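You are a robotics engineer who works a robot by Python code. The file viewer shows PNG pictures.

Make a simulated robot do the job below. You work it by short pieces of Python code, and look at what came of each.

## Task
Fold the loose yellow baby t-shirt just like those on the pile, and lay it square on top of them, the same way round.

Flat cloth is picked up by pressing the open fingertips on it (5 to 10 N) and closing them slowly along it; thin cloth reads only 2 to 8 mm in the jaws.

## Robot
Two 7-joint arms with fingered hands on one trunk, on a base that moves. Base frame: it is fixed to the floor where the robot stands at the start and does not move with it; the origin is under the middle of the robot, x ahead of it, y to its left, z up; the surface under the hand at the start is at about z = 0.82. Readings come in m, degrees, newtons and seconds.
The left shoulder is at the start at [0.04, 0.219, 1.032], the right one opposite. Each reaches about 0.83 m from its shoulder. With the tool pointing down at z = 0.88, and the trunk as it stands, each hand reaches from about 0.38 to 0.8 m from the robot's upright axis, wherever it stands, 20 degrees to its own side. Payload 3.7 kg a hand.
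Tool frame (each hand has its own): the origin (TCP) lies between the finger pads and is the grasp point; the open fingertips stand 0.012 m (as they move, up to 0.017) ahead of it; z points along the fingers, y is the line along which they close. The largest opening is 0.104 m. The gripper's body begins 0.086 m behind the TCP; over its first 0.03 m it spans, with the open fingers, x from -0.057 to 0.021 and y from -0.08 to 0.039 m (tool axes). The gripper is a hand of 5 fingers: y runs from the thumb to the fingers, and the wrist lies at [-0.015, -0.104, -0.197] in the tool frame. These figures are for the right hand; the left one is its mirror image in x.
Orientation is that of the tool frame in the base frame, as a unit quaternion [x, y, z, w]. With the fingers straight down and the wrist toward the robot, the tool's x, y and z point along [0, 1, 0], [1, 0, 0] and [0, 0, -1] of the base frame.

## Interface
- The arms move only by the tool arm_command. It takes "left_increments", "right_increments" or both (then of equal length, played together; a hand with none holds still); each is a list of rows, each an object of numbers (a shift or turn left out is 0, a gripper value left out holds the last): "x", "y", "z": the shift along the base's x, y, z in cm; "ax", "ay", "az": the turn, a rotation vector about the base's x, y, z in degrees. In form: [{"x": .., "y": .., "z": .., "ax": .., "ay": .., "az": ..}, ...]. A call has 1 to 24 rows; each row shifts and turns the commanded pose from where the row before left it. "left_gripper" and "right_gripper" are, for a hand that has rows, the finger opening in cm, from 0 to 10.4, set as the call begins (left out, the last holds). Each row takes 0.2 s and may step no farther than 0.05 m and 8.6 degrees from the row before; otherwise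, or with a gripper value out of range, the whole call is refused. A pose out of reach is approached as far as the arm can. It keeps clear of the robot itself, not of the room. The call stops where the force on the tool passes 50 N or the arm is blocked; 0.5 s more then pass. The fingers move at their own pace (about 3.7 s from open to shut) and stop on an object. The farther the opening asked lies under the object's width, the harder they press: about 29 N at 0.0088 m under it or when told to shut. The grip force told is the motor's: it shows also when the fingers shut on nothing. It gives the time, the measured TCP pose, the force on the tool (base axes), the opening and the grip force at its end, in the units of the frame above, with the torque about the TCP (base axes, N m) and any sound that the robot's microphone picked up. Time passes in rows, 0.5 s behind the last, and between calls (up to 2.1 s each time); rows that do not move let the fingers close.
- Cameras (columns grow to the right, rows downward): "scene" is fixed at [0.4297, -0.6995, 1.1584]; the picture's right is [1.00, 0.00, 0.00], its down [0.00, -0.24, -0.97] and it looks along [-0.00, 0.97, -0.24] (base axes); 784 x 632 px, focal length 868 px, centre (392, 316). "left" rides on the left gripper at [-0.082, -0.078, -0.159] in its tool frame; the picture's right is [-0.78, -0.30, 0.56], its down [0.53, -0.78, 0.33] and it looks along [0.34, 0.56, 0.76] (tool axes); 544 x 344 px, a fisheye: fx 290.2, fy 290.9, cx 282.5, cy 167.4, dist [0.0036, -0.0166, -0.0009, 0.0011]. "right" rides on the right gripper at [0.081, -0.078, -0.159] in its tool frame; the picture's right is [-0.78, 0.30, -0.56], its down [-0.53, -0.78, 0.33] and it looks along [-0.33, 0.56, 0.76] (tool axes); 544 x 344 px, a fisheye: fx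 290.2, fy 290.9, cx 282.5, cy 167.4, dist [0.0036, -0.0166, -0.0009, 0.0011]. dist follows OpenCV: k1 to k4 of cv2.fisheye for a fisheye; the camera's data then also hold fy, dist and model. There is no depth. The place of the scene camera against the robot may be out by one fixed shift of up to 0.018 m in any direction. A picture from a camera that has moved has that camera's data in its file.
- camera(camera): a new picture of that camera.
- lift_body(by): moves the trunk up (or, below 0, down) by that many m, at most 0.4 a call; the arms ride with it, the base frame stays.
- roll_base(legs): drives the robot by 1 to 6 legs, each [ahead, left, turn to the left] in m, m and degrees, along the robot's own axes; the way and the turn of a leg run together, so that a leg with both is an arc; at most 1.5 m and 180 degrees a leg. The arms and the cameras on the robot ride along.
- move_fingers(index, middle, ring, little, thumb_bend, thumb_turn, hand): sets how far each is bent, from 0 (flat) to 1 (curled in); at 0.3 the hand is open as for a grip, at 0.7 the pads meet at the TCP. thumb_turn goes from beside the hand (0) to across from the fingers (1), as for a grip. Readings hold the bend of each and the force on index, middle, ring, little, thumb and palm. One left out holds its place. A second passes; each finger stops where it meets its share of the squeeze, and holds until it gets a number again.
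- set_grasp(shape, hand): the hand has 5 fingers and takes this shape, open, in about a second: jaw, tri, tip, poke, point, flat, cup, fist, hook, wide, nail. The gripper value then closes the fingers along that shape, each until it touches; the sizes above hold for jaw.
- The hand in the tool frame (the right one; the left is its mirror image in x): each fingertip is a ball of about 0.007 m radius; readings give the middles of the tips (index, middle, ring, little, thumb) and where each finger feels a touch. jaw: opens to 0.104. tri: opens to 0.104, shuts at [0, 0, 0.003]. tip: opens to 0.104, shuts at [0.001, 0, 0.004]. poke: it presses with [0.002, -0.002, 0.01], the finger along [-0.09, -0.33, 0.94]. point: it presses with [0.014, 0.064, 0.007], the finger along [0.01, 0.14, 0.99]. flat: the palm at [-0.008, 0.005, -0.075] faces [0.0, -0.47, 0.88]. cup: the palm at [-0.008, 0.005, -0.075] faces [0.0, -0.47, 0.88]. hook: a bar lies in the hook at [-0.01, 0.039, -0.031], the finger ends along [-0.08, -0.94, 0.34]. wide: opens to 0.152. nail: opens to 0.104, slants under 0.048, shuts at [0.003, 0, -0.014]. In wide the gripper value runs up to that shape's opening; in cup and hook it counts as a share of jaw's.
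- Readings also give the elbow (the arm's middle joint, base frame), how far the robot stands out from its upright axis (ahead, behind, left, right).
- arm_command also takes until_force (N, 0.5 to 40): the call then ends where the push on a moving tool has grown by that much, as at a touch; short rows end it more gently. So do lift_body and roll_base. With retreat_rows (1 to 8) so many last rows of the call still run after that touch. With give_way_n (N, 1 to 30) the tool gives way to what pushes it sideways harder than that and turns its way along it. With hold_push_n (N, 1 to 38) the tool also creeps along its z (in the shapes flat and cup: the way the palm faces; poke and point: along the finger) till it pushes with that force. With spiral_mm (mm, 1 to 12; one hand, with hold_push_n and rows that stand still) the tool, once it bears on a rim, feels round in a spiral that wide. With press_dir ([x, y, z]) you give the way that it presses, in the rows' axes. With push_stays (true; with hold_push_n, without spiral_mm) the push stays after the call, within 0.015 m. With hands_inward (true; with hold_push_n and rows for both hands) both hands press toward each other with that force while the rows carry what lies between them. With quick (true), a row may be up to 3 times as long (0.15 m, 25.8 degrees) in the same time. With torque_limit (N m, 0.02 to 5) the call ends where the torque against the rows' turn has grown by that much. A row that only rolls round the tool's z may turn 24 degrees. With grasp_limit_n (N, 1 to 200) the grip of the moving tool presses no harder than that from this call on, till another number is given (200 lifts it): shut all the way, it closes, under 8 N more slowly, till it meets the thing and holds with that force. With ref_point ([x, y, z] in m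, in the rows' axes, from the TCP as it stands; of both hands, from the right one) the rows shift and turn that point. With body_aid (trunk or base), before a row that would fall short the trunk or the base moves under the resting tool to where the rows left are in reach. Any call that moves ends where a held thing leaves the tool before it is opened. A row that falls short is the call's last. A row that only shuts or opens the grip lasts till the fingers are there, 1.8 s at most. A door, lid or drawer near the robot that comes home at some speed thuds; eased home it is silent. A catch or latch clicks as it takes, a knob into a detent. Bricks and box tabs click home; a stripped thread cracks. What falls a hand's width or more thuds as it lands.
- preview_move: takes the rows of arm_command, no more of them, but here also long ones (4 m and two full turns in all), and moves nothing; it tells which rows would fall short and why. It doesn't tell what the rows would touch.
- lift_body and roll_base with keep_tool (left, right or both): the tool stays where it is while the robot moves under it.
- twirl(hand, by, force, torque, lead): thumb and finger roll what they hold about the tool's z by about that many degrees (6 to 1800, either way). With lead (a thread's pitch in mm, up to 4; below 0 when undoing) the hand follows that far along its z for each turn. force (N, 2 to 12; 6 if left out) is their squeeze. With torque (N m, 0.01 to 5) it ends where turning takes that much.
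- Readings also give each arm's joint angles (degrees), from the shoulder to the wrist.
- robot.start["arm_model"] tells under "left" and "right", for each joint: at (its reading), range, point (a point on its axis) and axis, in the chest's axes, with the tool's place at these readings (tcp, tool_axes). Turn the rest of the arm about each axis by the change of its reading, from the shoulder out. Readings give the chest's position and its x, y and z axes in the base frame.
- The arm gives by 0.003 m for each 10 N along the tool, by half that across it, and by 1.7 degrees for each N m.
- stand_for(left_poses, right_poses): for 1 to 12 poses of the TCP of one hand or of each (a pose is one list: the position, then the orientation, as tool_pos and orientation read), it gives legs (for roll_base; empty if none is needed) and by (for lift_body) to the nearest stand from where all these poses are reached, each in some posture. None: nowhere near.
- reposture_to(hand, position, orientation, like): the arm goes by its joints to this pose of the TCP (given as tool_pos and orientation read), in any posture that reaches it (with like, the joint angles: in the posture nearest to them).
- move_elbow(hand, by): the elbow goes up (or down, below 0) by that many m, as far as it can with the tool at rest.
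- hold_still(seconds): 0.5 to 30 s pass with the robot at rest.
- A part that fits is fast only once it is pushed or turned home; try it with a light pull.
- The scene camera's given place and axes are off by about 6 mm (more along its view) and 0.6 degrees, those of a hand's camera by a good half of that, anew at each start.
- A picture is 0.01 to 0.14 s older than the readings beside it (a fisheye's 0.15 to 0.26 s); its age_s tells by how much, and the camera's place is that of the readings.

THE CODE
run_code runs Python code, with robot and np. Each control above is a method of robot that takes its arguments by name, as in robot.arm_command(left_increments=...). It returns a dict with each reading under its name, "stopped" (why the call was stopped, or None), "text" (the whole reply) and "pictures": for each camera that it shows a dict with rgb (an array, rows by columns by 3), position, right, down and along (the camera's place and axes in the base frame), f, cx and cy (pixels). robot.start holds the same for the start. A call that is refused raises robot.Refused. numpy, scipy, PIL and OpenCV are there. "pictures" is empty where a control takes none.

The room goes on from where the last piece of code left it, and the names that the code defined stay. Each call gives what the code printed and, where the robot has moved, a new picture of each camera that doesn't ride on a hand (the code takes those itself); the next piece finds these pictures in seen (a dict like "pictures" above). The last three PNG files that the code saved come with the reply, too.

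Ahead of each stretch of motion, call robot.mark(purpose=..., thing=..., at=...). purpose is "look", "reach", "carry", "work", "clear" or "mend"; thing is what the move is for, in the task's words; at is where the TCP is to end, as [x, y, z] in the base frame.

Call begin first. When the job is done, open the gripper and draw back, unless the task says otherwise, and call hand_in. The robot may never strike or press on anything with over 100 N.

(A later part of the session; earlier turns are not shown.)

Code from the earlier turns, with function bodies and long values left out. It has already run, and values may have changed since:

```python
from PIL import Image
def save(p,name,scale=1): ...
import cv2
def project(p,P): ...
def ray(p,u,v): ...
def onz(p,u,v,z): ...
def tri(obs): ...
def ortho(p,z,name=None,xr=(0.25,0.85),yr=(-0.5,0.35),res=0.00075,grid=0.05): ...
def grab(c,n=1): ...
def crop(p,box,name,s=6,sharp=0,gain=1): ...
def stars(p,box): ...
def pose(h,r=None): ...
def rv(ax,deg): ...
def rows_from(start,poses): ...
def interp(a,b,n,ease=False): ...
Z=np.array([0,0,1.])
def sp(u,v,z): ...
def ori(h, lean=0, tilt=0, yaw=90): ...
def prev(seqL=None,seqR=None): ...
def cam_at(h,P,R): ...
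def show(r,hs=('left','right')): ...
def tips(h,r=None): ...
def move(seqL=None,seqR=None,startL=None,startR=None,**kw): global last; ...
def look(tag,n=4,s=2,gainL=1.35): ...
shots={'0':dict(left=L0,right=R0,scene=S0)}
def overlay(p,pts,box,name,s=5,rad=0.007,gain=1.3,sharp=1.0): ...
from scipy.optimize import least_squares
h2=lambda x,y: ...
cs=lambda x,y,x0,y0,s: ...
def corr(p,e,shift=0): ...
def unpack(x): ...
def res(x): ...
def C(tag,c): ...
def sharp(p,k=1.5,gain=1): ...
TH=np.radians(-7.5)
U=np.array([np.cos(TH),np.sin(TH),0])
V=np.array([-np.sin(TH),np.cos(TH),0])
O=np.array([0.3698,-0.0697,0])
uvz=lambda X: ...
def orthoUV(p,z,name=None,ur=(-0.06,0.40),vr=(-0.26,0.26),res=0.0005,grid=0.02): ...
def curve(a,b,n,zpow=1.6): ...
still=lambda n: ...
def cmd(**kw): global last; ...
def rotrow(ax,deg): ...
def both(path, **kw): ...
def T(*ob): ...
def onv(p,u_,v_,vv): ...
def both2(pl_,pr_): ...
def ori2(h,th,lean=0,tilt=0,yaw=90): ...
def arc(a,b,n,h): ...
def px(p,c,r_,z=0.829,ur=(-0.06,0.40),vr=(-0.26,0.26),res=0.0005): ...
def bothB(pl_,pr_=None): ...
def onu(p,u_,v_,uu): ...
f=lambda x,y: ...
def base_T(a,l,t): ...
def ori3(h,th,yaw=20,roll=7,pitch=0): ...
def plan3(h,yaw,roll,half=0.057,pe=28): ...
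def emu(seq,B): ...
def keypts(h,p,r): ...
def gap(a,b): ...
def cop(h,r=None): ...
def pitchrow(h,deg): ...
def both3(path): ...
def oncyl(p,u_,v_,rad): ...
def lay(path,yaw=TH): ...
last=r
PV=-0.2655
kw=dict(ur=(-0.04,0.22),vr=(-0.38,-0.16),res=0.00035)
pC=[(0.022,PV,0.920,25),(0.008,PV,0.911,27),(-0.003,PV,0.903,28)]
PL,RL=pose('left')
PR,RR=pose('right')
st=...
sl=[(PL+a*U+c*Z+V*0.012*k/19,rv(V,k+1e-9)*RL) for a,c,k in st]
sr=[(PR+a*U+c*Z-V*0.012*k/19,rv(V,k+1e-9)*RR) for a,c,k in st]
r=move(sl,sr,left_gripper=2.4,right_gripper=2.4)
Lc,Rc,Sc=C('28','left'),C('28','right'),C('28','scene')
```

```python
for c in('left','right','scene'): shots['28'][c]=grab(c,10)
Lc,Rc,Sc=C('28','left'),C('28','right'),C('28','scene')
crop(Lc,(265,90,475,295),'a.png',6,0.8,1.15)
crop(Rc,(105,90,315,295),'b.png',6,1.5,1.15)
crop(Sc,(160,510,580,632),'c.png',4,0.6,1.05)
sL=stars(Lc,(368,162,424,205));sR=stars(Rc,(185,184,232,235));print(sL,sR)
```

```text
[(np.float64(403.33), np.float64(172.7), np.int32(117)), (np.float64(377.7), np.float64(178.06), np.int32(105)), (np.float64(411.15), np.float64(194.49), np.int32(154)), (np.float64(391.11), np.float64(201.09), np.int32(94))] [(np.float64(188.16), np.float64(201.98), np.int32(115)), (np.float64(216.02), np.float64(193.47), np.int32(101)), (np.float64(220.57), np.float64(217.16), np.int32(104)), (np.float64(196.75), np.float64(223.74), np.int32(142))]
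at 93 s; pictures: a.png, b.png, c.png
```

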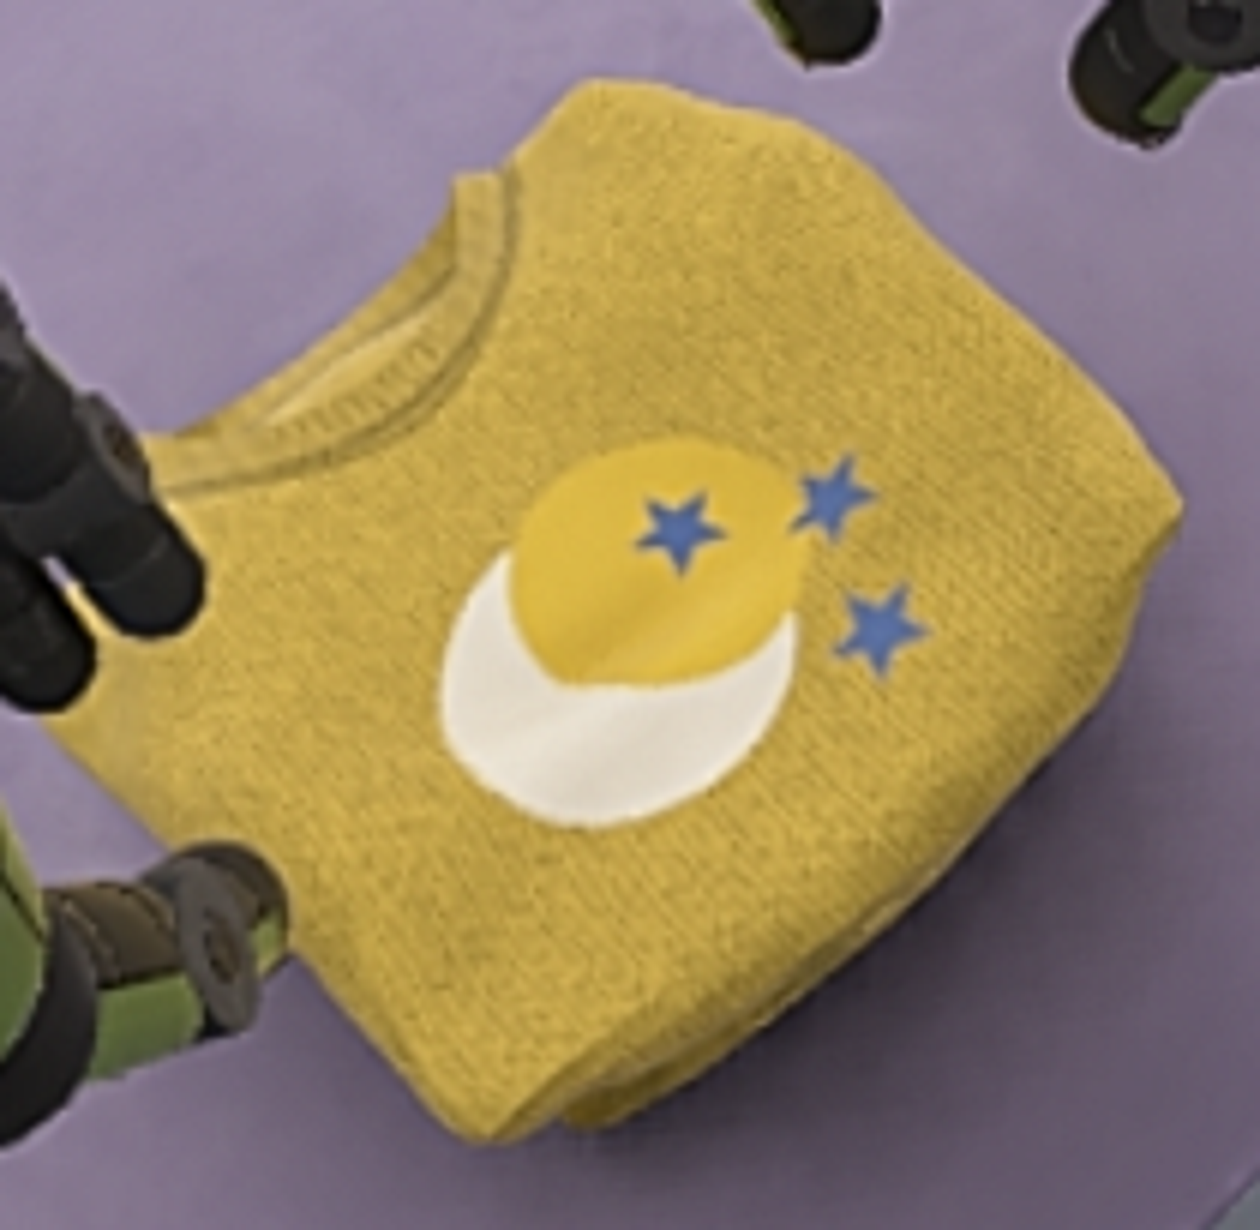

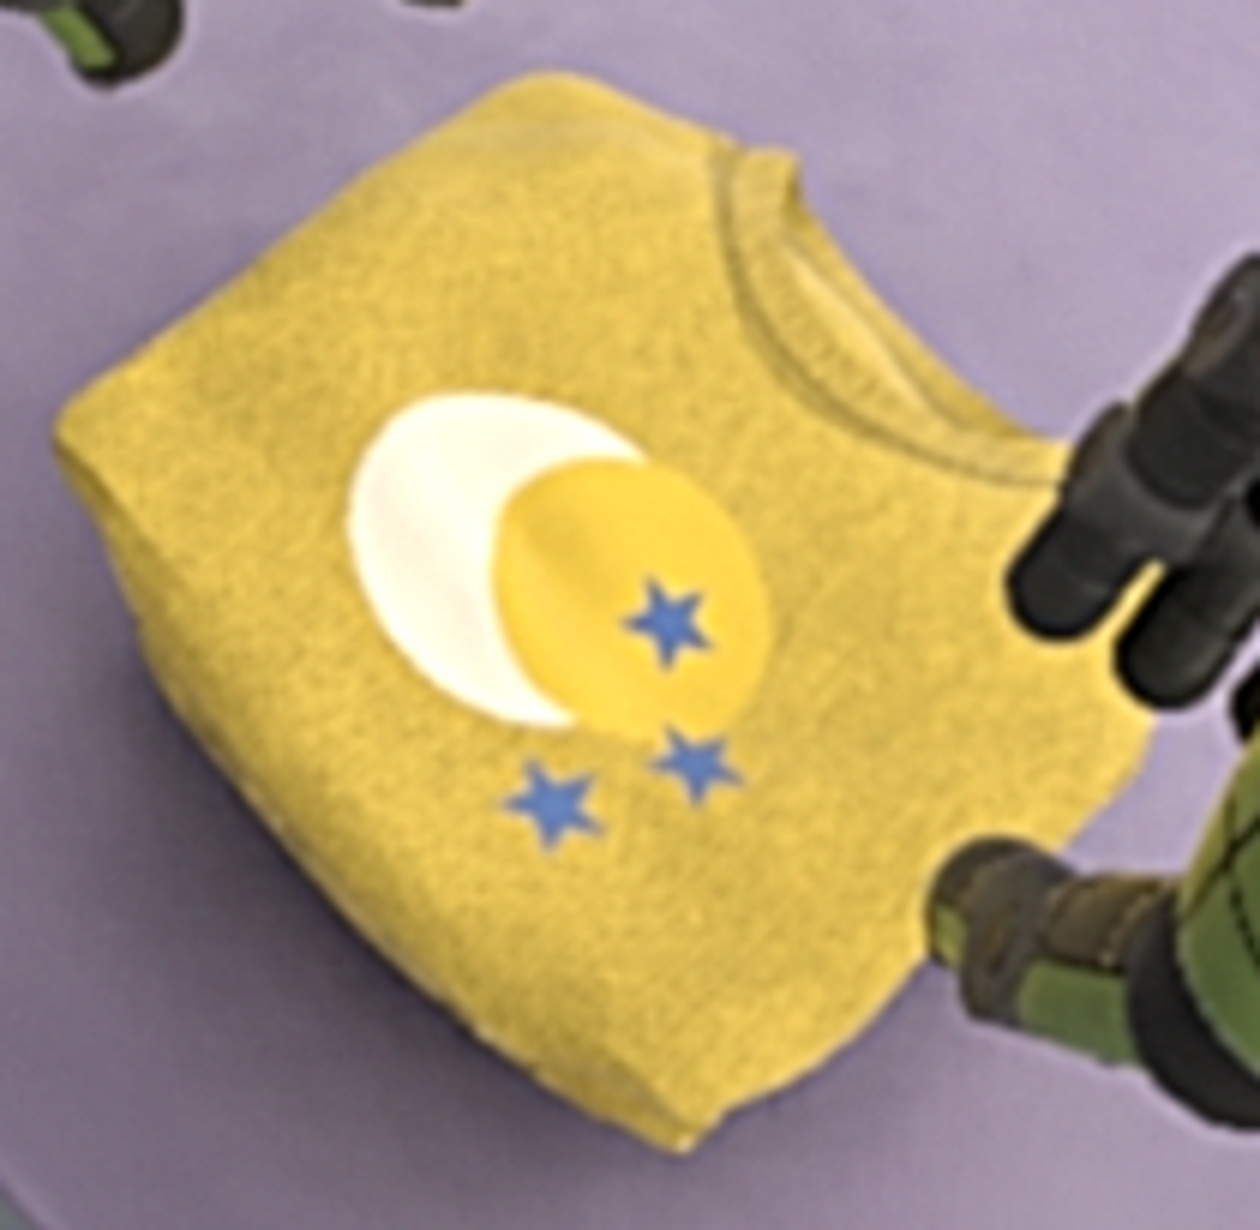

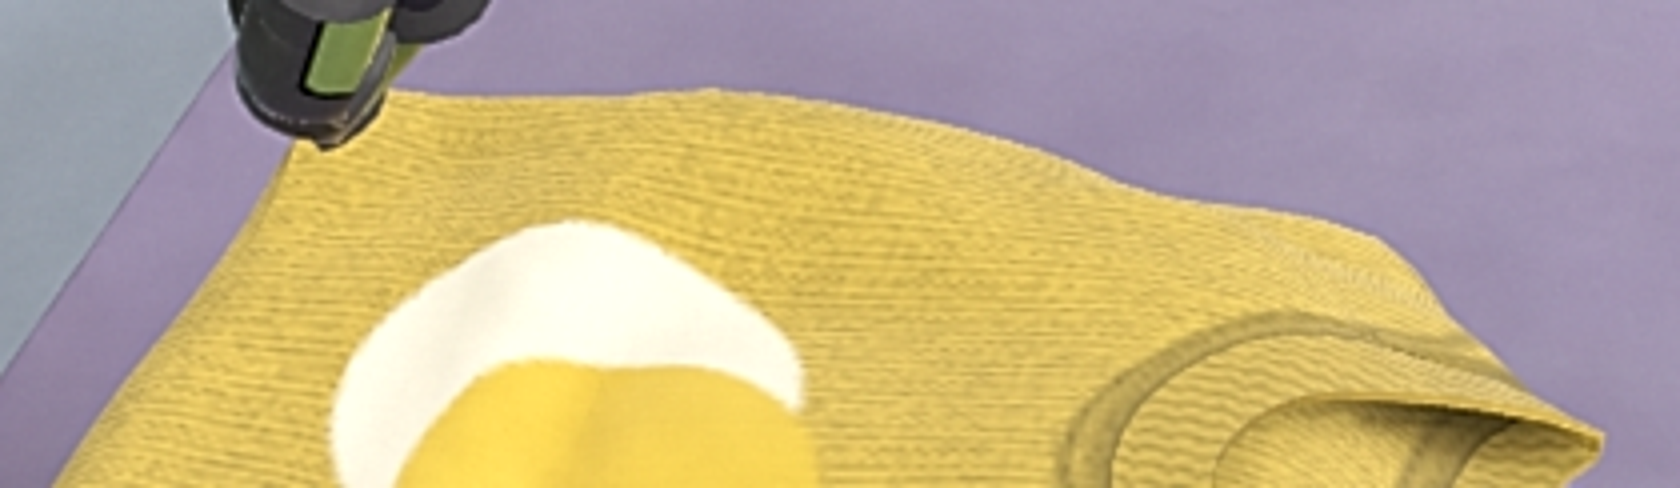

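```python
fl=lambda x,y:cs(x,y,265,90,6);fr=lambda x,y:cs(x,y,105,90,6);fs=lambda x,y:cs(x,y,160,510,4)
ob=dict(colL=[('right',fr(795,155)),('scene',fs(1602,440))],
 horn=[('left',fl(505,552)),('right',fr(648,460)),('scene',fs(800,412))],
 horn2=[('left',fl(793,612)),('right',fr(578,722))],
 s1=[('left',(377.7,178.06)),('right',(216.02,193.47))],s2=[('left',(403.33,172.7)),('right',(220.57,217.16))],s3=[('left',(411.15,194.49)),('right',(196.75,223.74))],
 nearL=[('left',fl(482,1140)),('right',fr(55,432))],nearR=[('left',fl(1182,505)),('right',fr(685,1152))])
nm=list(ob);cams=dict(left=Lc,right=Rc,scene=Sc)
def cam2(x): 
    out=dict(cams)
    for i,c in enumerate(('left','right')): out[c]=corr(cams[c],np.r_[0,0,0,x[6*i+3:6*i+6]],x[6*i:6*i+3])
    return out
def rs(x):
    cc=cam2(x);Pp=dict(zip(nm,x[12:].reshape(-1,3)));r=[]
    for n in nm:
        for c,uv in ob[n]: r+=list((project(cc[c],Pp[n])-uv)/(0.4 if n[0]=='s' else 1.0))
    r+=list(x[0:3]/0.003)+list(x[3:6]/0.004)+list(x[6:9]/0.003)+list(x[9:12]/0.004)
    r.append((np.linalg.norm(Pp['s2']-Pp['s3'])-0.0262)/0.001)
    return np.array(r)
x0=np.r_[np.zeros(12),np.concatenate([tri([(cams[c],*uv) for c,uv in ob[n]])[0] for n in nm])]
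so=least_squares(rs,x0,x_scale=0.003);cc=cam2(so.x);print(np.round(so.x[:12],4),np.sqrt(np.mean(so.fun**2)))
for n,X in zip(nm,so.x[12:].reshape(-1,3)): print(n,uvz(X))
for z in(0.895,0.905,0.915):
    print(z,'left edge (right cam)',[uvz(onz(cc['right'],*fr(*q),z))[:2].tolist() for q in[(200,305),(360,172),(470,100),(550,72)]])
    print(z,'left edge (left cam)',[uvz(onz(cc['left'],*fl(*q),z))[:2].tolist() for q in[(380,1055),(300,965),(150,830),(50,730)]])
    print(z,'right edge (left cam)',[uvz(onz(cc['left'],*fl(*q),z))[:2].tolist() for q in[(1100,395),(930,235),(850,150),(790,115),(640,80),(590,80)]])
    print(z,'right edge (right cam)',[uvz(onz(cc['right'],*fr(*q),z))[:2].tolist() for q in[(830,1060),(920,968),(1070,842),(1145,760)]])
    print(z,'near edge',[uvz(onz(cc['left'],*fl(*q),z))[:2].tolist() for q in[(700,1030),(900,885),(1050,760)]],[uvz(onz(cc['right'],*fr(*q),z))[:2].tolist() for q in[(160,690),(300,870),(480,1030)]])
print('scene silhouette',[onv(Sc,*fs(*q),-0.195).tolist() for q in[(390,90),(550,97),(715,88),(900,112),(1120,183),(1280,212),(1380,238)]])
```

```text
[ 0.0011  0.0004  0.002   0.0017  0.0002  0.0031  0.0008  0.0009 -0.0012
  0.0005 -0.0016 -0.0032] 0.5763132443158481
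colL [ 0.1674 -0.2195  0.8904]
horn [ 0.0685 -0.2544  0.9074]
horn2 [ 0.0211 -0.2795  0.9073]
s1 [ 0.0484 -0.2779  0.9048]
s2 [ 0.0296 -0.2979  0.909 ]
s3 [ 0.0068 -0.286   0.9093]
nearL [-0.0115 -0.1894  0.9109]
nearR [-0.0176 -0.3352  0.9058]
0.895 left edge (right cam) [[0.0333, -0.1768], [0.079, -0.1709], [0.1115, -0.1694], [0.1324, -0.1731]]
0.895 left edge (left cam) [[0.017, -0.183], [0.0399, -0.1813], [0.0823, -0.1738], [0.1169, -0.1689]]
0.895 right edge (left cam) [[0.0139, -0.3486], [0.0628, -0.3569], [0.0906, -0.3639], [0.1078, -0.364], [0.1437, -0.3531], [0.1539, -0.3468]]
0.895 right edge (right cam) [[0.0128, -0.3453], [0.037, -0.348], [0.0776, -0.3563], [0.104, -0.359]]
0.895 near edge [[-0.016, -0.2242], [-0.0211, -0.2616], [-0.0243, -0.2921]] [[-0.0207, -0.2285], [-0.0246, -0.2644], [-0.0231, -0.3008]]
0.905 left edge (right cam) [[0.0278, -0.1819], [0.0717, -0.1763], [0.1029, -0.1748], [0.123, -0.1784]]
0.905 left edge (left cam) [[0.0122, -0.1843], [0.0342, -0.1827], [0.075, -0.1754], [0.1082, -0.1707]]
0.905 right edge (left cam) [[0.0092, -0.3434], [0.0562, -0.3514], [0.0829, -0.3582], [0.0995, -0.3582], [0.134, -0.3478], [0.1438, -0.3418]]
0.905 right edge (right cam) [[0.0081, -0.3439], [0.0313, -0.3464], [0.0704, -0.3544], [0.0957, -0.3571]]
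0.905 near edge [[-0.0196, -0.2239], [-0.0244, -0.2598], [-0.0275, -0.2892]] [[-0.0241, -0.2316], [-0.0279, -0.2661], [-0.0264, -0.3011]]
0.915 left edge (right cam) [[0.0223, -0.187], [0.0645, -0.1816], [0.0944, -0.1802], [0.1137, -0.1836]]
0.915 left edge (left cam) [[0.0074, -0.1855], [0.0285, -0.184], [0.0677, -0.177], [0.0995, -0.1725]]
0.915 right edge (left cam) [[0.0045, -0.3383], [0.0496, -0.3459], [0.0753, -0.3524], [0.0911, -0.3525], [0.1243, -0.3425], [0.1337, -0.3367]]
0.915 right edge (right cam) [[0.0034, -0.3425], [0.0257, -0.3449], [0.0632, -0.3526], [0.0875, -0.3551]]
0.915 near edge [[-0.0231, -0.2235], [-0.0278, -0.258], [-0.0307, -0.2862]] [[-0.0275, -0.2346], [-0.0311, -0.2678], [-0.0297, -0.3014]]
scene silhouette [[0.0002, -0.195, 0.9136], [0.0232, -0.195, 0.9144], [0.0466, -0.195, 0.9176], [0.0724, -0.195, 0.916], [0.1028, -0.195, 0.9078], [0.1247, -0.195, 0.9052], [0.1383, -0.195, 0.9025]]
at 93 s; pictures: none, as the robot has not moved
```

```python
MID=np.array([-0.011,0.059,0.004])
def tuck(h,u,v,z,tilt=17,yaw=90,lean=0):
    # pose that puts the middle fingertip (open jaw) at u,v,z
    s=1 if h=='right' else -1
    R=ori2(h,TH,lean,-s*tilt,yaw);m=MID*[s,1,1]
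    return sp(u,v,z)-R.apply(m),R
for yaw,lean in[(90,0),(80,0),(80,8),(72,5)]:
    sr=[tuck('right',0.09,-0.39,0.95,17,yaw,lean),tuck('right',0.09,-0.385,0.905,17,yaw,lean),tuck('right',0.09,-0.34,0.893,17,yaw,lean),tuck('right',0.09,-0.39,0.893,17,yaw,lean)]
    sl=[tuck('left',0.095,-0.14,0.95,17,yaw,lean),tuck('left',0.095,-0.145,0.905,17,yaw,lean),tuck('left',0.095,-0.19,0.893,17,yaw,lean),tuck('left',0.095,-0.14,0.893,17,yaw,lean)]
    r=robot.preview_move(left_increments=rows_from(pose('left'),sl),right_increments=rows_from(pose('right'),sr))
    print(yaw,lean,[l[:200] for l in r['text'].split('\n') if 'fingertips' not in l])
print(last['chest position'],last['right_elbow'],last['left_elbow'])
```

```text
90 0 ['right hand would fall short: row 1, 2, 3, 4 (row 1: joint 1 at its end (1 is at the shoulder); short by 0.032 m and 15.0 degrees; the last pose is in reach with the trunk moved by -0.1 m; with body_ai']
80 0 ['right hand would fall short: row 1, 2, 3, 4 (row 1: joint 1 at its end (1 is at the shoulder); short by 0.021 m and 9.0 degrees; another posture of the arm reaches the last pose; with body_aid the rob']
80 8 ['right hand would fall short: row 1, 2, 3, 4 (row 1: joint 1 at its end (1 is at the shoulder); short by 0.011 m and 5.0 degrees; another posture of the arm reaches the last pose; with body_aid the rob']
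72 5 ['right hand would fall short: row 1, 2, 3, 4 (row 1: joint 1 at its end (1 is at the shoulder); short by 0.005 m and 2.0 degrees; another posture of the arm reaches the last pose; with body_aid the rob']
[0.0015, -0.0029, 1.1922] [-0.0011, -0.481, 1.3769] [0.3568, 0.083, 1.0648]
at 93 s; pictures: scene
```

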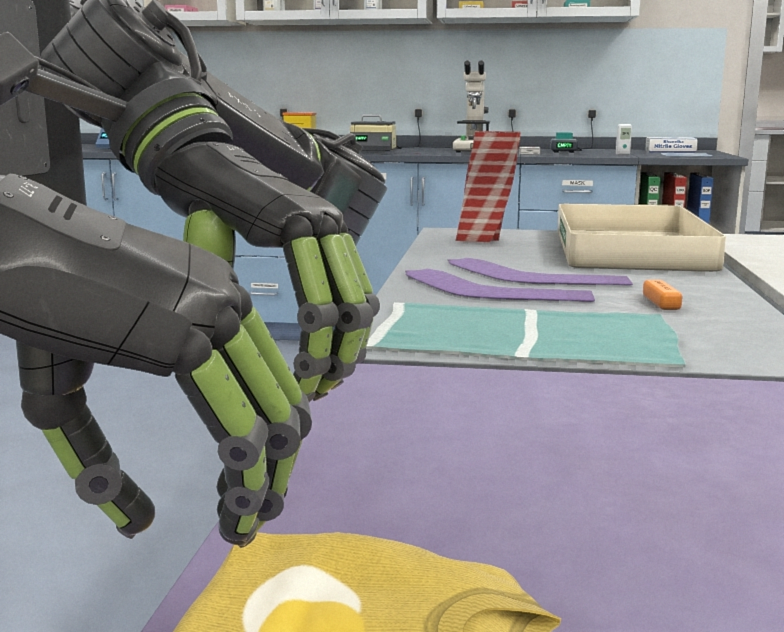

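```python
for dz in(-0.10,-0.13):
  for yaw,lean in[(90,0),(84,3),(80,5)]:
    hr=tuck('right',0.09,-0.40,0.91-dz,17,yaw,lean);hl=tuck('left',0.095,-0.13,0.91-dz,17,yaw,lean)
    sr=[hr,tuck('right',0.09,-0.34,0.893-dz,17,yaw,lean),tuck('right',0.09,-0.39,0.893-dz,17,yaw,lean),tuck('right',0.06,-0.42,1.0-dz,10,yaw-20,lean)]
    sl=[hl,tuck('left',0.095,-0.19,0.893-dz,17,yaw,lean),tuck('left',0.095,-0.14,0.893-dz,17,yaw,lean)]+[tuck('left',0.06,-0.11,1.0-dz,10,yaw-20,lean)]
    r=robot.preview_move(left_increments=rows_from(pose('left'),sl),right_increments=rows_from(pose('right'),sr))
    print(dz,yaw,lean,[l[:200] for l in r['text'].split('\n') if 'fingertips' not in l])
print(last['right_joint angles'],last['left_joint angles'])
```

```text
-0.1 90 0 ['right hand would fall short: row 1, 2, 3 (row 1: joint 1 at its end (1 is at the shoulder); short by 0.021 m and 10.0 degrees; another posture of the arm reaches the last pose; with body_aid the robot']
-0.1 84 3 ['right hand would fall short: row 1, 2, 3 (row 1: joint 1 at its end (1 is at the shoulder); short by 0.009 m and 4.0 degrees; another posture of the arm reaches the last pose; with body_aid the robot ']
-0.1 80 5 ['right hand would fall short: row 3 (row 3: joint 1 at its end (1 is at the shoulder); short by 0.003 m and 0.0 degrees; another posture of the arm reaches the last pose; with body_aid the robot looks ']
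-0.13 90 0 ['right hand would fall short: row 1, 2, 3 (row 1: joint 1 at its end (1 is at the shoulder); short by 0.016 m and 8.0 degrees; another posture of the arm reaches the last pose; with body_aid the robot ']
-0.13 84 3 ['right hand would fall short: row 1, 3 (row 1: joint 1 at its end (1 is at the shoulder); short by 0.003 m and 1.0 degrees; another posture of the arm reaches the last pose; with body_aid the robot loo']
-0.13 80 5 ['every row is in reach']
[-16.1, 129.4, -13.7, 122.2, 30.9, 6.8, 86.5] [65.0, -6.1, -74.3, 105.1, 20.1, -100.6, 80.2]
at 93 s; pictures: scene
```

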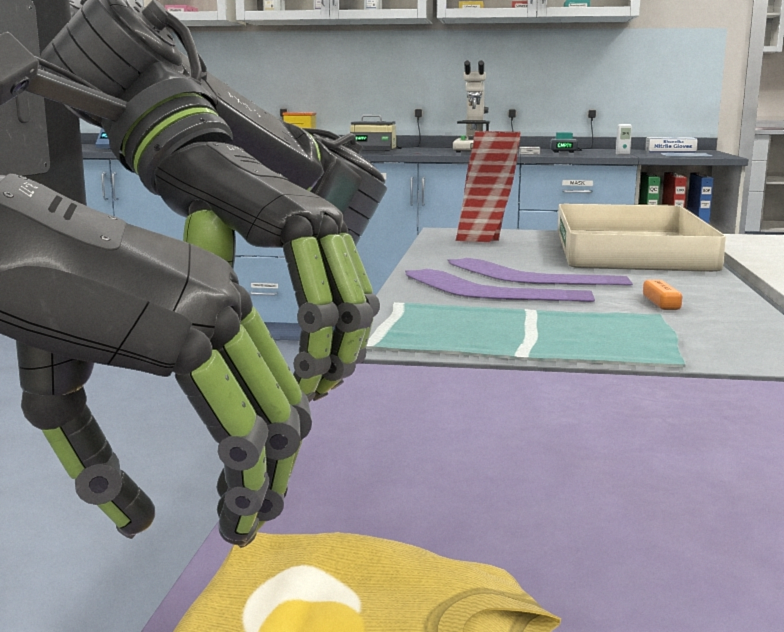

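```python
def post(h,u,v,z,yaw=6,roll=11,pitch=0):
    # v: line of the index and thumb tip middles; z: their height
    R=ori3(h,TH,yaw,roll,pitch);s=1 if h=='right' else -1
    return sp(u,v,z)-R.apply([s*0.003,0,0.0035]),R
lkL=post('left',0.075,-0.115,0.905,35,22);lkR=post('right',0.075,-0.415,0.905,35,22)
for yw in(6,0,-6):
    a=post('left',0.09,-0.195,0.895,yw);b=post('right',0.09,-0.337,0.895,yw)
    print(yw,'gap',round(gap(a,b),3),'right index,middle,thumb',[uvz(b[0]+b[1].apply(t)).tolist() for t in([0.006,0.027,0.004],[-0.011,0.027,0.0035],[0,-0.028,0.0025])])
sl=[lkL,post('left',0.09,-0.16,0.905,0,13),post('left',0.09,-0.195,0.893,0,13),post('left',0.09,-0.15,0.893,0,13)]
sr=[lkR,post('right',0.09,-0.372,0.905,0,13),post('right',0.09,-0.337,0.893,0,13),post('right',0.09,-0.38,0.893,0,13)]
r=prev(sl,sr)
for h,p_ in(('left',lkL),('right',lkR)):
    c_=cam_at(h,*p_);vv=-0.19 if h=='left' else -0.344
    print(h,uvz(c_['position']),np.round(project(c_,np.array([sp(0,vv,0.88),sp(0.08,vv,0.88),sp(0.16,vv,0.88)]))).tolist())
```

```text
6 gap 0.02 right index,middle,thumb [[0.1165, -0.3312, 0.8951], [0.1183, -0.3478, 0.8923], [0.0625, -0.343, 0.8954]]
0 gap 0.003 right index,middle,thumb [[0.117, -0.334, 0.8951], [0.117, -0.3507, 0.8923], [0.062, -0.3401, 0.8954]]
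-6 gap -0.013 right index,middle,thumb [[0.1172, -0.3368, 0.8951], [0.1154, -0.3535, 0.8923], [0.0618, -0.3372, 0.8954]]
every row is in reach
left fingertips at the last pose, as now bent (base frame): [[0.458, -0.236, 0.893], [0.459, -0.22, 0.889], [0.462, -0.203, 0.89], [0.465, -0.186, 0.898], [0.419, -0.225, 0.893]]
right fingertips at the last pose, as now bent (base frame): [[0.429, -0.459, 0.894], [0.426, -0.475, 0.891], [0.425, -0.491, 0.889], [0.424, -0.51, 0.898], [0.389, -0.46, 0.893]]
left [ 0.0028 -0.079   1.0838] [[431.0, 196.0], [344.0, 153.0], [272.0, 119.0]]
right [ 0.0042 -0.4501  1.0842] [[135.0, 202.0], [222.0, 158.0], [295.0, 123.0]]
at 93 s; pictures: scene
```

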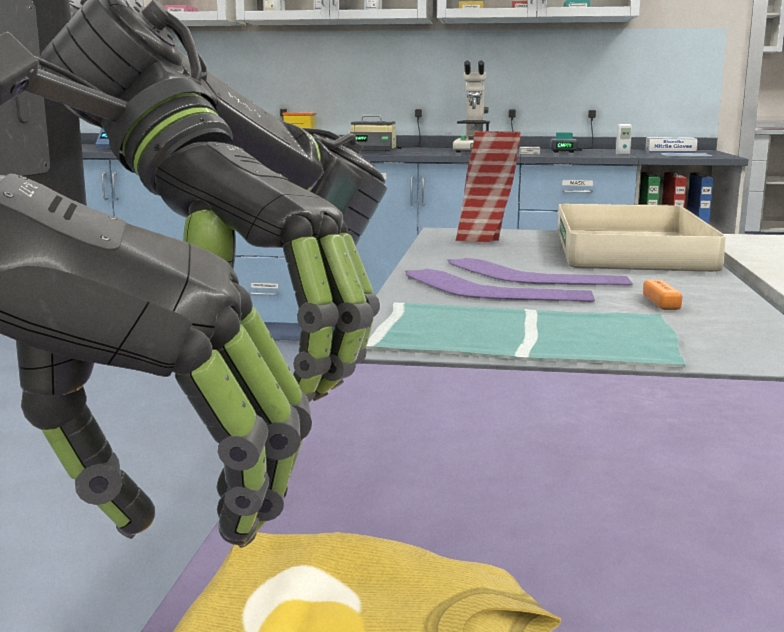

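```python
robot.mark(purpose='reach',thing='folded yellow t-shirt, its two sides',at=[float(x) for x in lkR[0]])
sl=curve(pose('left'),lkL,9);sr=curve(pose('right'),lkR,9)
print(np.round([gap(a,b) for a,b in zip(sl,sr)],3))
r=move(sl,sr,left_gripper=4.0,right_gripper=4.0);print(r['left_elbow'],r['right_elbow'])
o=look('29',8)
```

```text
[0.1   0.154 0.185 0.206 0.223 0.237 0.247 0.252 0.254]
t 95.6 stopped: None
left pos [0.4308, -0.1907, 0.9073] F [0.7, 0.0, 0.3] w 0.0402 grip 0.1 ff [0.0, 0.1, 0.0, 0.1, 0.0, 0.0]
right pos [0.3916, -0.495, 0.9066] F [0.3, -0.4, 0.4] w 0.0406 grip 0.0 ff [0.0, 0.1, 0.0, 0.1, 0.0, 0.1]
[0.3601, 0.23, 1.0251] [0.155, -0.48, 1.2709]
at 96 s; pictures: scene, l.png, r.png
```

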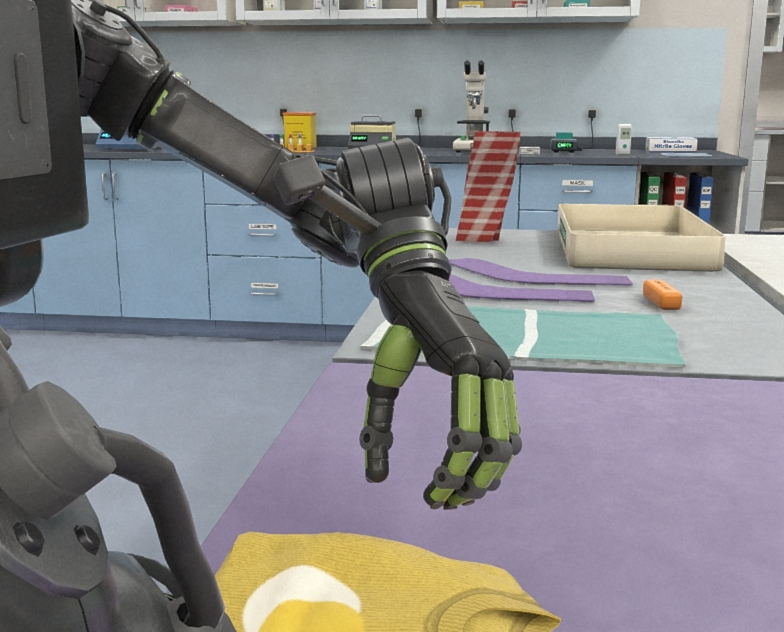

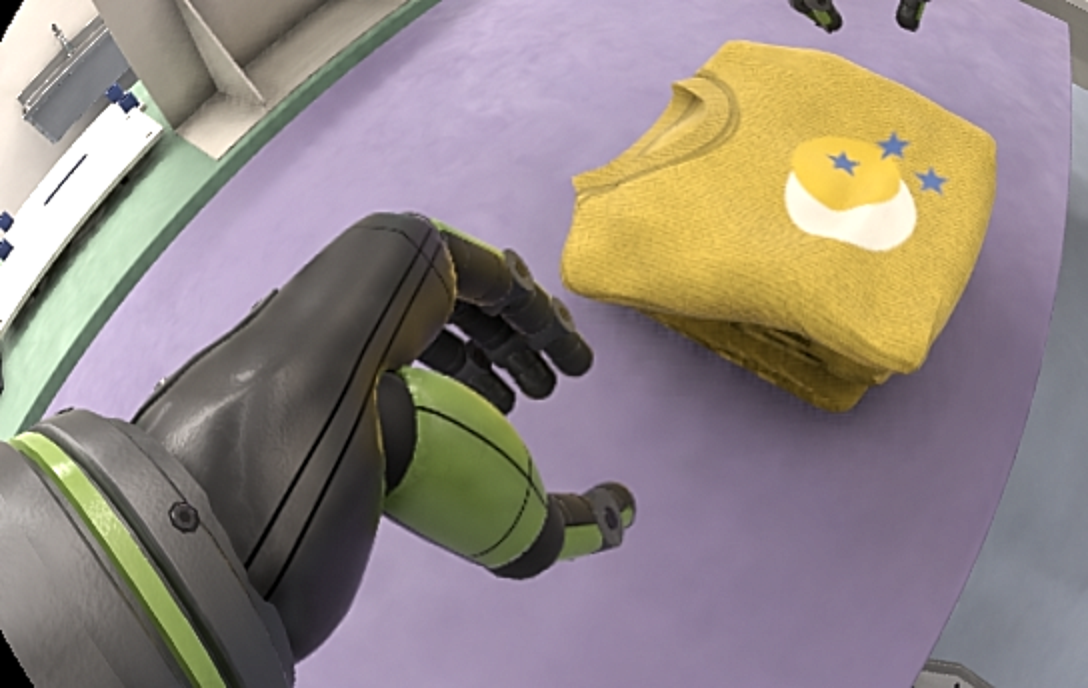

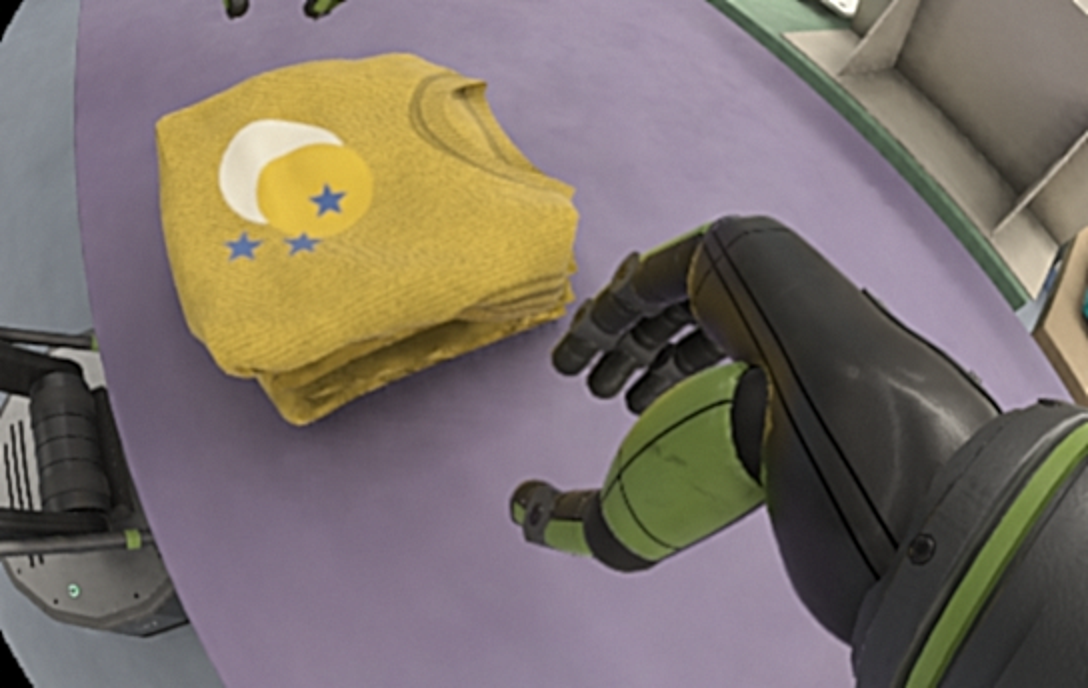

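```python
Lc,Rc,Sc=C('29','left'),C('29','right'),C('29','scene')
crop(Lc,(270,10,510,215),'a.png',6,0.8,1.3)
crop(Rc,(65,15,305,220),'b.png',6,1.5,1.35)
sL=stars(Lc,(412,62,478,100));sR=stars(Rc,(108,88,178,135));print(sL,sR)
print('s1',T((Lc,*h2(843,163)),(Rc,*h2(327,200))),'s3',T((Lc,*h2(931,181)),(Rc,*h2(242,246))))
print('colL',T((Lc,*h2(574,178)),(Rc,*h2(485,81))),'colR',T((Lc,*h2(674,83)),(Rc,*h2(572,187))))
print('nearL',T((Lc,*h2(912,371)),(Rc,*h2(157,122))),'nearR',T((Lc,*h2(996,143)),(Rc,*h2(226,372))))
# visual hull of the top shirt from several views
def ymask(p):
    a=p['rgb'].astype(np.float32);return (((a[...,0]-a[...,2])>22)&((a[...,0]-a[...,1])>4))|((a.min(-1)>150)&(a[...,0]>=a[...,2]))
import scipy.ndimage as ndi
def sil(p,seed):
    m=ndi.binary_fill_holes(ndi.binary_opening(ymask(p),iterations=1));lab,n=ndi.label(m);uv=project(p,seed);return lab==lab[int(uv[1]),int(uv[0])]
def hull(views,us,vs,zs):
    G=np.stack(np.meshgrid(us,vs,zs,indexing='ij'),-1);Pw=O+G[...,:1]*U+G[...,1:2]*V+G[...,2:]*Z;ok=np.ones(G.shape[:3],bool)
    for p,seed in views:
        a=p['rgb'].astype(np.float32);m=sil(p,seed)
        purple=(a[...,2]-a[...,1]>5)&~m
        uv=np.round(project(p,Pw)).astype(int);ins=(uv[...,0]>=0)&(uv[...,0]<m.shape[1])&(uv[...,1]>=0)&(uv[...,1]<m.shape[0])
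        out=np.zeros_like(ok);out[ins]=purple[uv[...,1][ins],uv[...,0][ins]];ok&=~out
    return ok
seed=sp(0.09,-0.265,0.905)
us=np.arange(-0.04,0.2,0.001);vs=np.arange(-0.38,-0.15,0.001);zs=np.arange(0.86,0.94,0.001)
H=hull([(Lc,seed),(Rc,seed),(cc['left'],seed),(cc['right'],seed),(Sc,sp(0.09,-0.22,0.905))],us,vs,zs)
ims=[]
for uu in(0.03,0.06,0.09,0.12):
    im=(H[int((uu+0.04)*1000)][::-1,::-1].T*200).astype(np.uint8);im=cv2.resize(im,None,fx=3,fy=3,interpolation=0);im=np.stack([im]*3,-1)
    for vv in(-0.19,-0.344): c_=int((vs[-1]-vv)*3000);cv2.line(im,(c_,0),(c_,240),(255,0,0),1)
    for zz in(0.87,0.89,0.91): r_=int((zs[-1]-zz)*3000);cv2.line(im,(0,r_),(690,r_),(0,160,255),1)
    cv2.putText(im,'u=%.2f'%uu,(5,15),0,0.5,(0,255,0),1);ims.append(im)
Image.fromarray(np.vstack([np.hstack(ims[:2]),np.hstack(ims[2:])])).save('c.png')
```

```text
[(np.float64(446.26), np.float64(72.67), np.int32(133)), (np.float64(421.46), np.float64(81.16), np.int32(88)), (np.float64(465.3), np.float64(90.18), np.int32(140)), (np.float64(451.44), np.float64(96.69), np.int32(52))] [(np.float64(120.13), np.float64(96.79), np.int32(317)), (np.float64(163.59), np.float64(100.06), np.int32(138)), (np.float64(120.94), np.float64(123.24), np.int32(155)), (np.float64(150.53), np.float64(121.58), np.int32(110))]
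s1 (array([ 0.0517, -0.28  ,  0.8973]), [[-1.9, -1.2], [-2.0, 1.3]]) s3 (array([ 0.0098, -0.2877,  0.9007]), [[-1.8, -0.9], [-2.0, 1.1]])
colL (array([ 0.171 , -0.2222,  0.8849]), [[-2.0, -1.9], [-1.8, 1.7]]) colR (array([ 0.1655, -0.3152,  0.8839]), [[-1.1, -1.1], [-1.4, 1.3]])
nearL (array([-0.0097, -0.1874,  0.906 ]), [[-3.5, -1.8], [-2.5, 1.0]]) nearR (array([-0.0158, -0.3378,  0.9004]), [[-2.1, -0.8], [-2.9, 1.4]])
at 96 s; pictures: a.png, b.png, c.png
```

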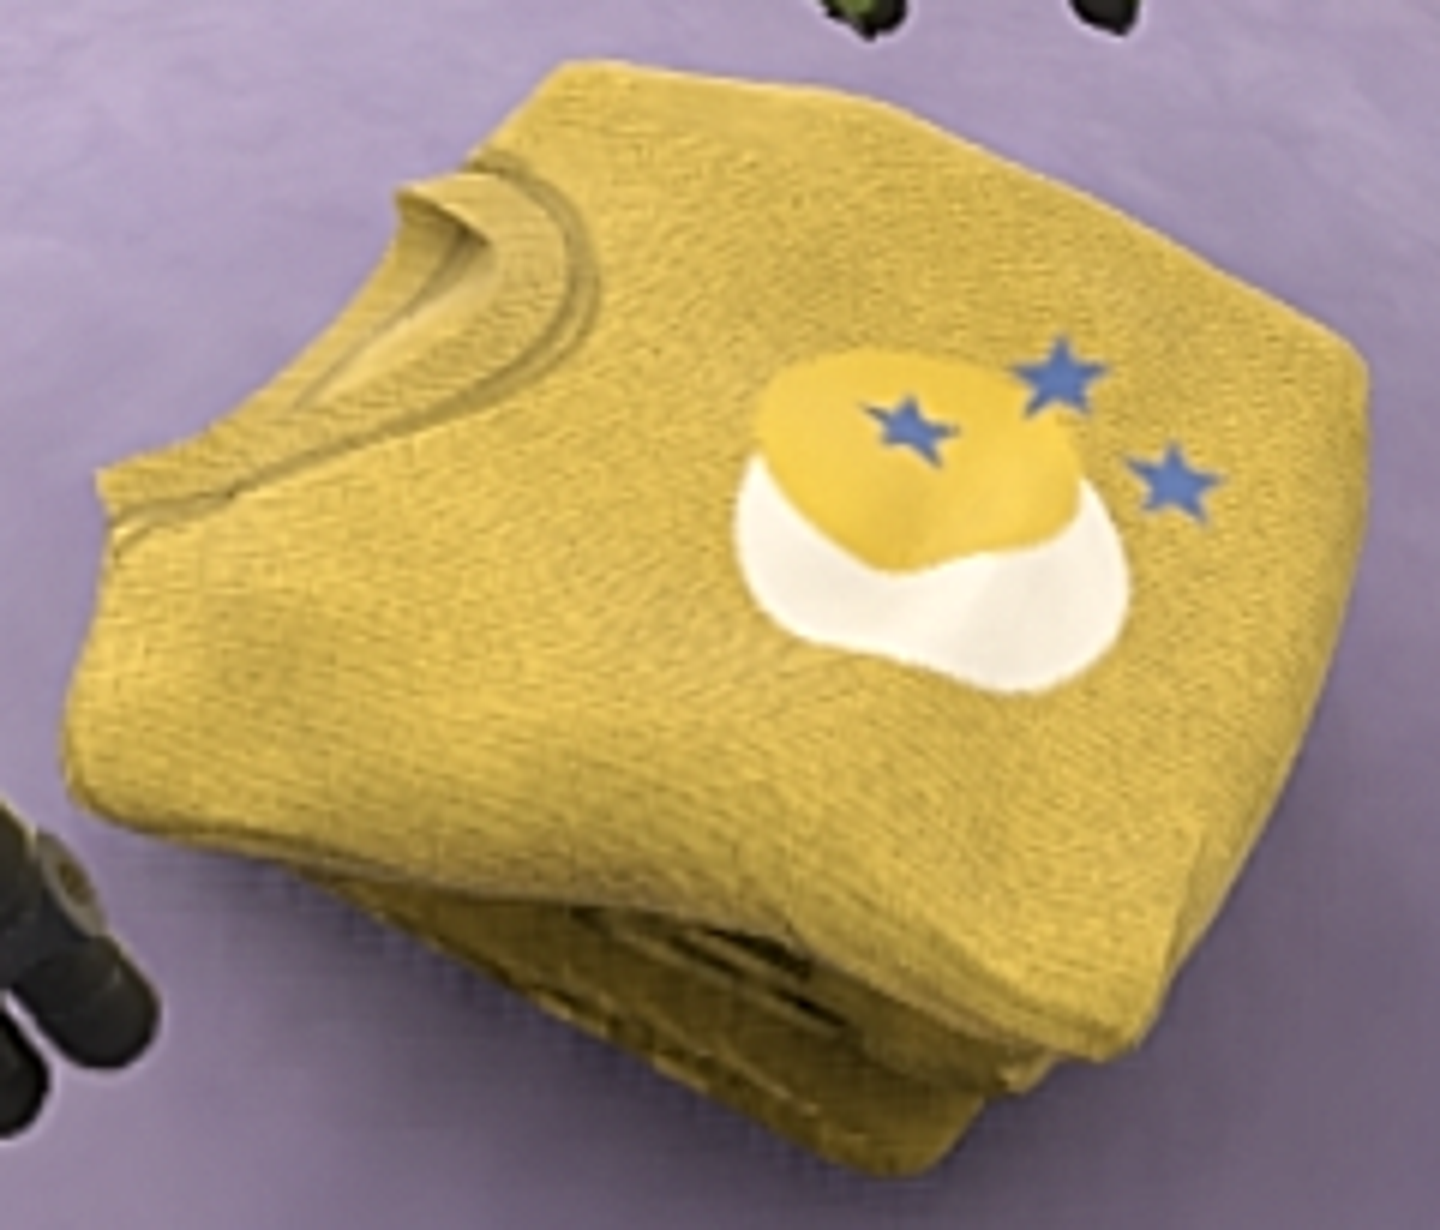

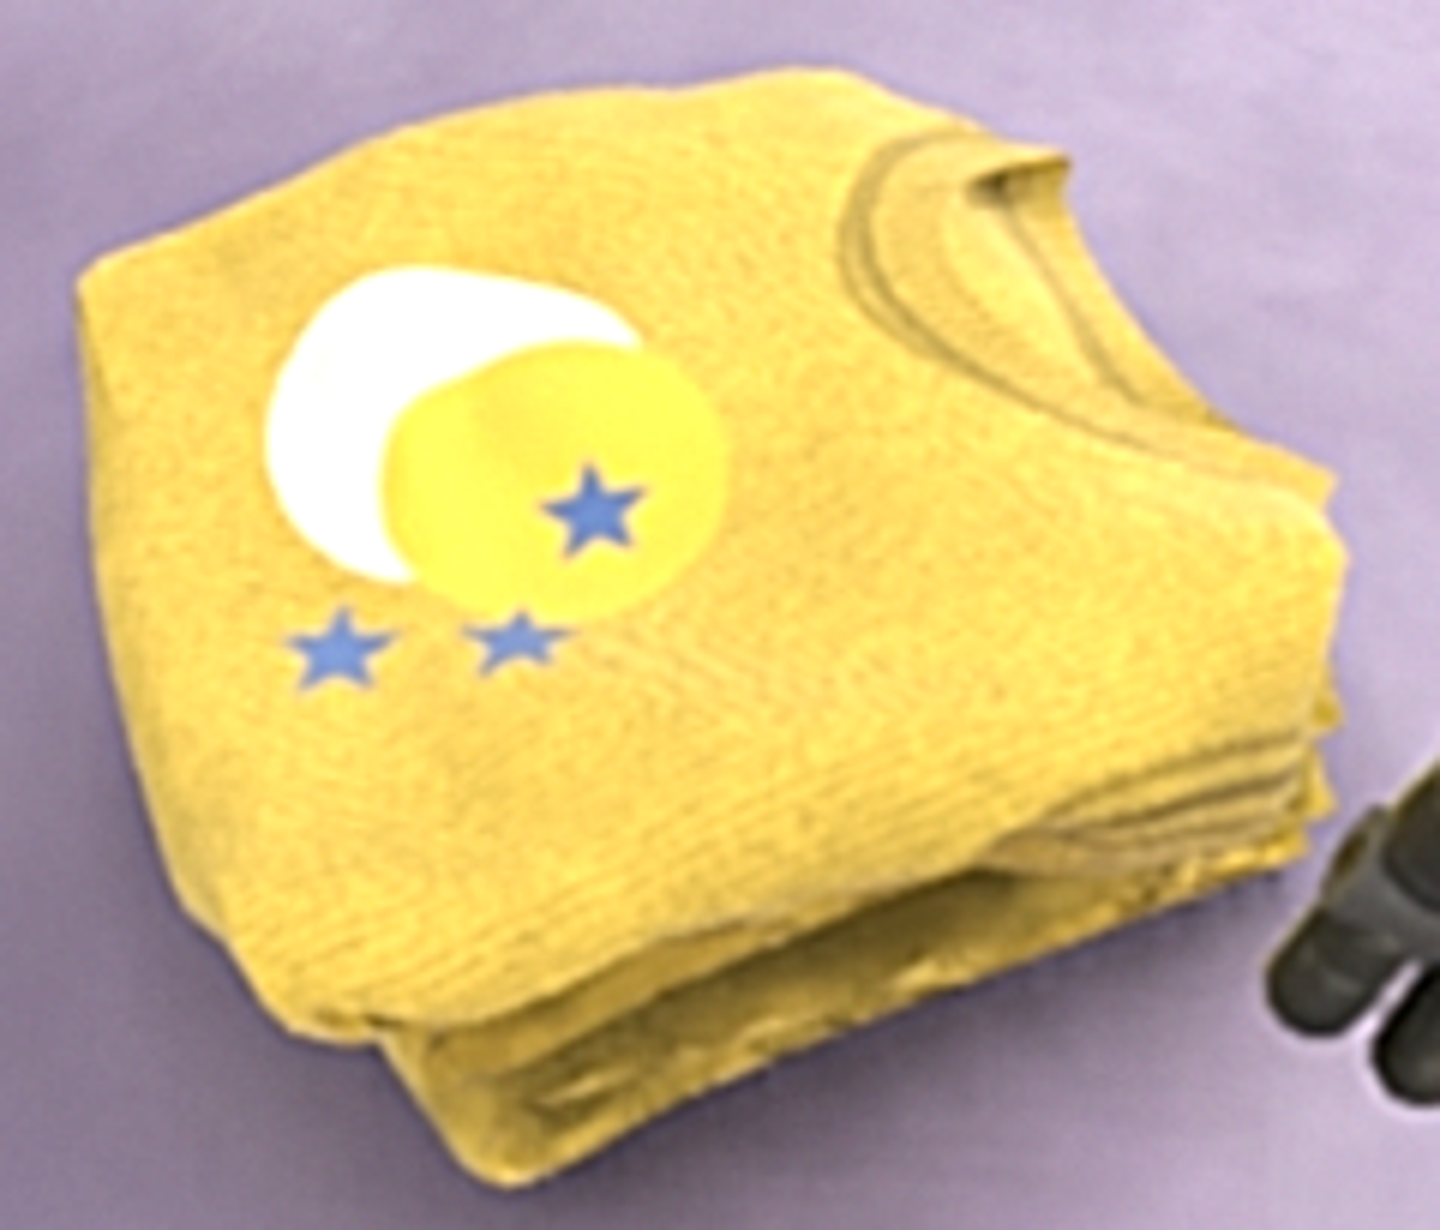

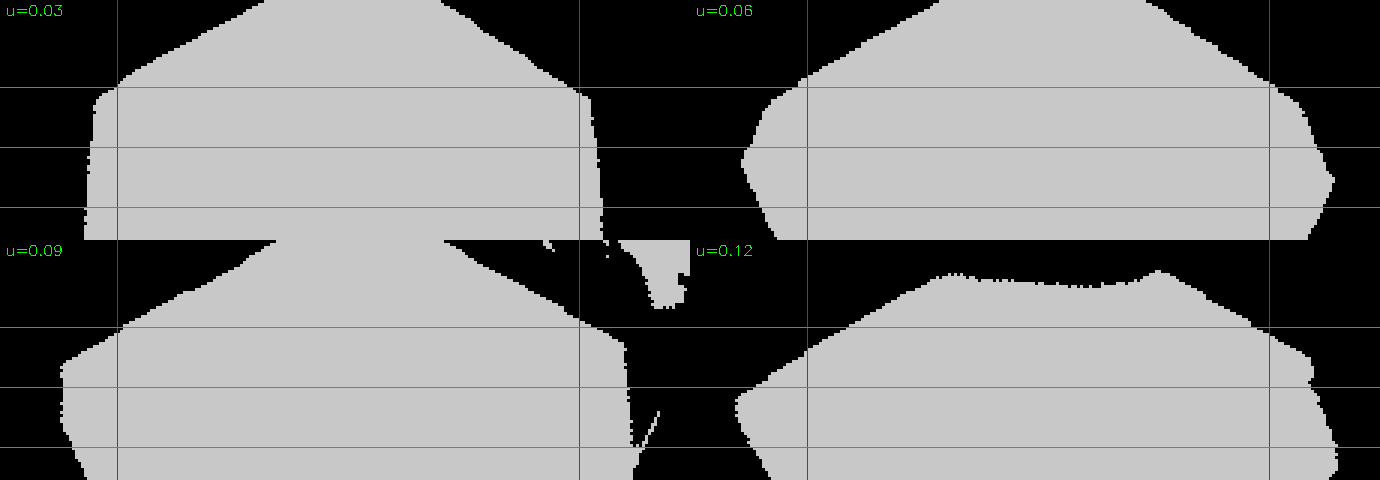

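```python
PO=dict(yaw=-4,roll=16)
aL=post('left',0.100,-0.150,0.887,**PO);aR=post('right',0.095,-0.380,0.895,**PO)
pushL=[post('left',0.100,v,z,**PO) for v,z in[(-0.158,0.887),(-0.166,0.886),(-0.174,0.885),(-0.182,0.884)]]
pushR=[post('right',0.095,v,z,**PO) for v,z in[(-0.372,0.894),(-0.364,0.893),(-0.356,0.891),(-0.349,0.889)]]
sl=interp(pose('left'),aL,7,True)+pushL;sr=interp(pose('right'),aR,7,True)+pushR
print(np.round([gap(a,b) for a,b in zip(sl,sr)],3),gap(post('left',0.1,-0.194,0.882,**PO),post('right',0.095,-0.338,0.886,**PO)))
pv=prev(sl,sr)
if 'every row' in pv['text']:
    robot.mark(purpose='work',thing='folded yellow t-shirt, square its sides with the pile',at=[float(x) for x in pushR[-1][0]])
    r=move(sl,sr)
    o=look('30',6)
```

```text
[0.251 0.246 0.236 0.198 0.162 0.132 0.111 0.095 0.079 0.063 0.048] 0.025171079627411178
every row is in reach
left fingertips at the last pose, as now bent (base frame): [[0.471, -0.268, 0.884], [0.473, -0.251, 0.88], [0.474, -0.234, 0.879], [0.477, -0.216, 0.886], [0.418, -0.258, 0.884]]
right fingertips at the last pose, as now bent (base frame): [[0.445, -0.431, 0.891], [0.442, -0.447, 0.887], [0.44, -0.463, 0.884], [0.437, -0.481, 0.893], [0.39, -0.426, 0.89]]
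t 98.4 stopped: None
left pos [0.4451, -0.2591, 0.887] F [0.6, 0.1, 0.1] w 0.0402 grip 0.0 ff [0.1, 0.1, 0.1, 0.0, 0.0, 0.1]
right pos [0.4172, -0.4324, 0.8926] F [0.7, -2.0, 1.7] w 0.0408 grip 0.1 ff [0.0, 0.0, 0.1, 0.1, 0.0, 0.1]
at 98 s; pictures: scene, l.png, r.png
```

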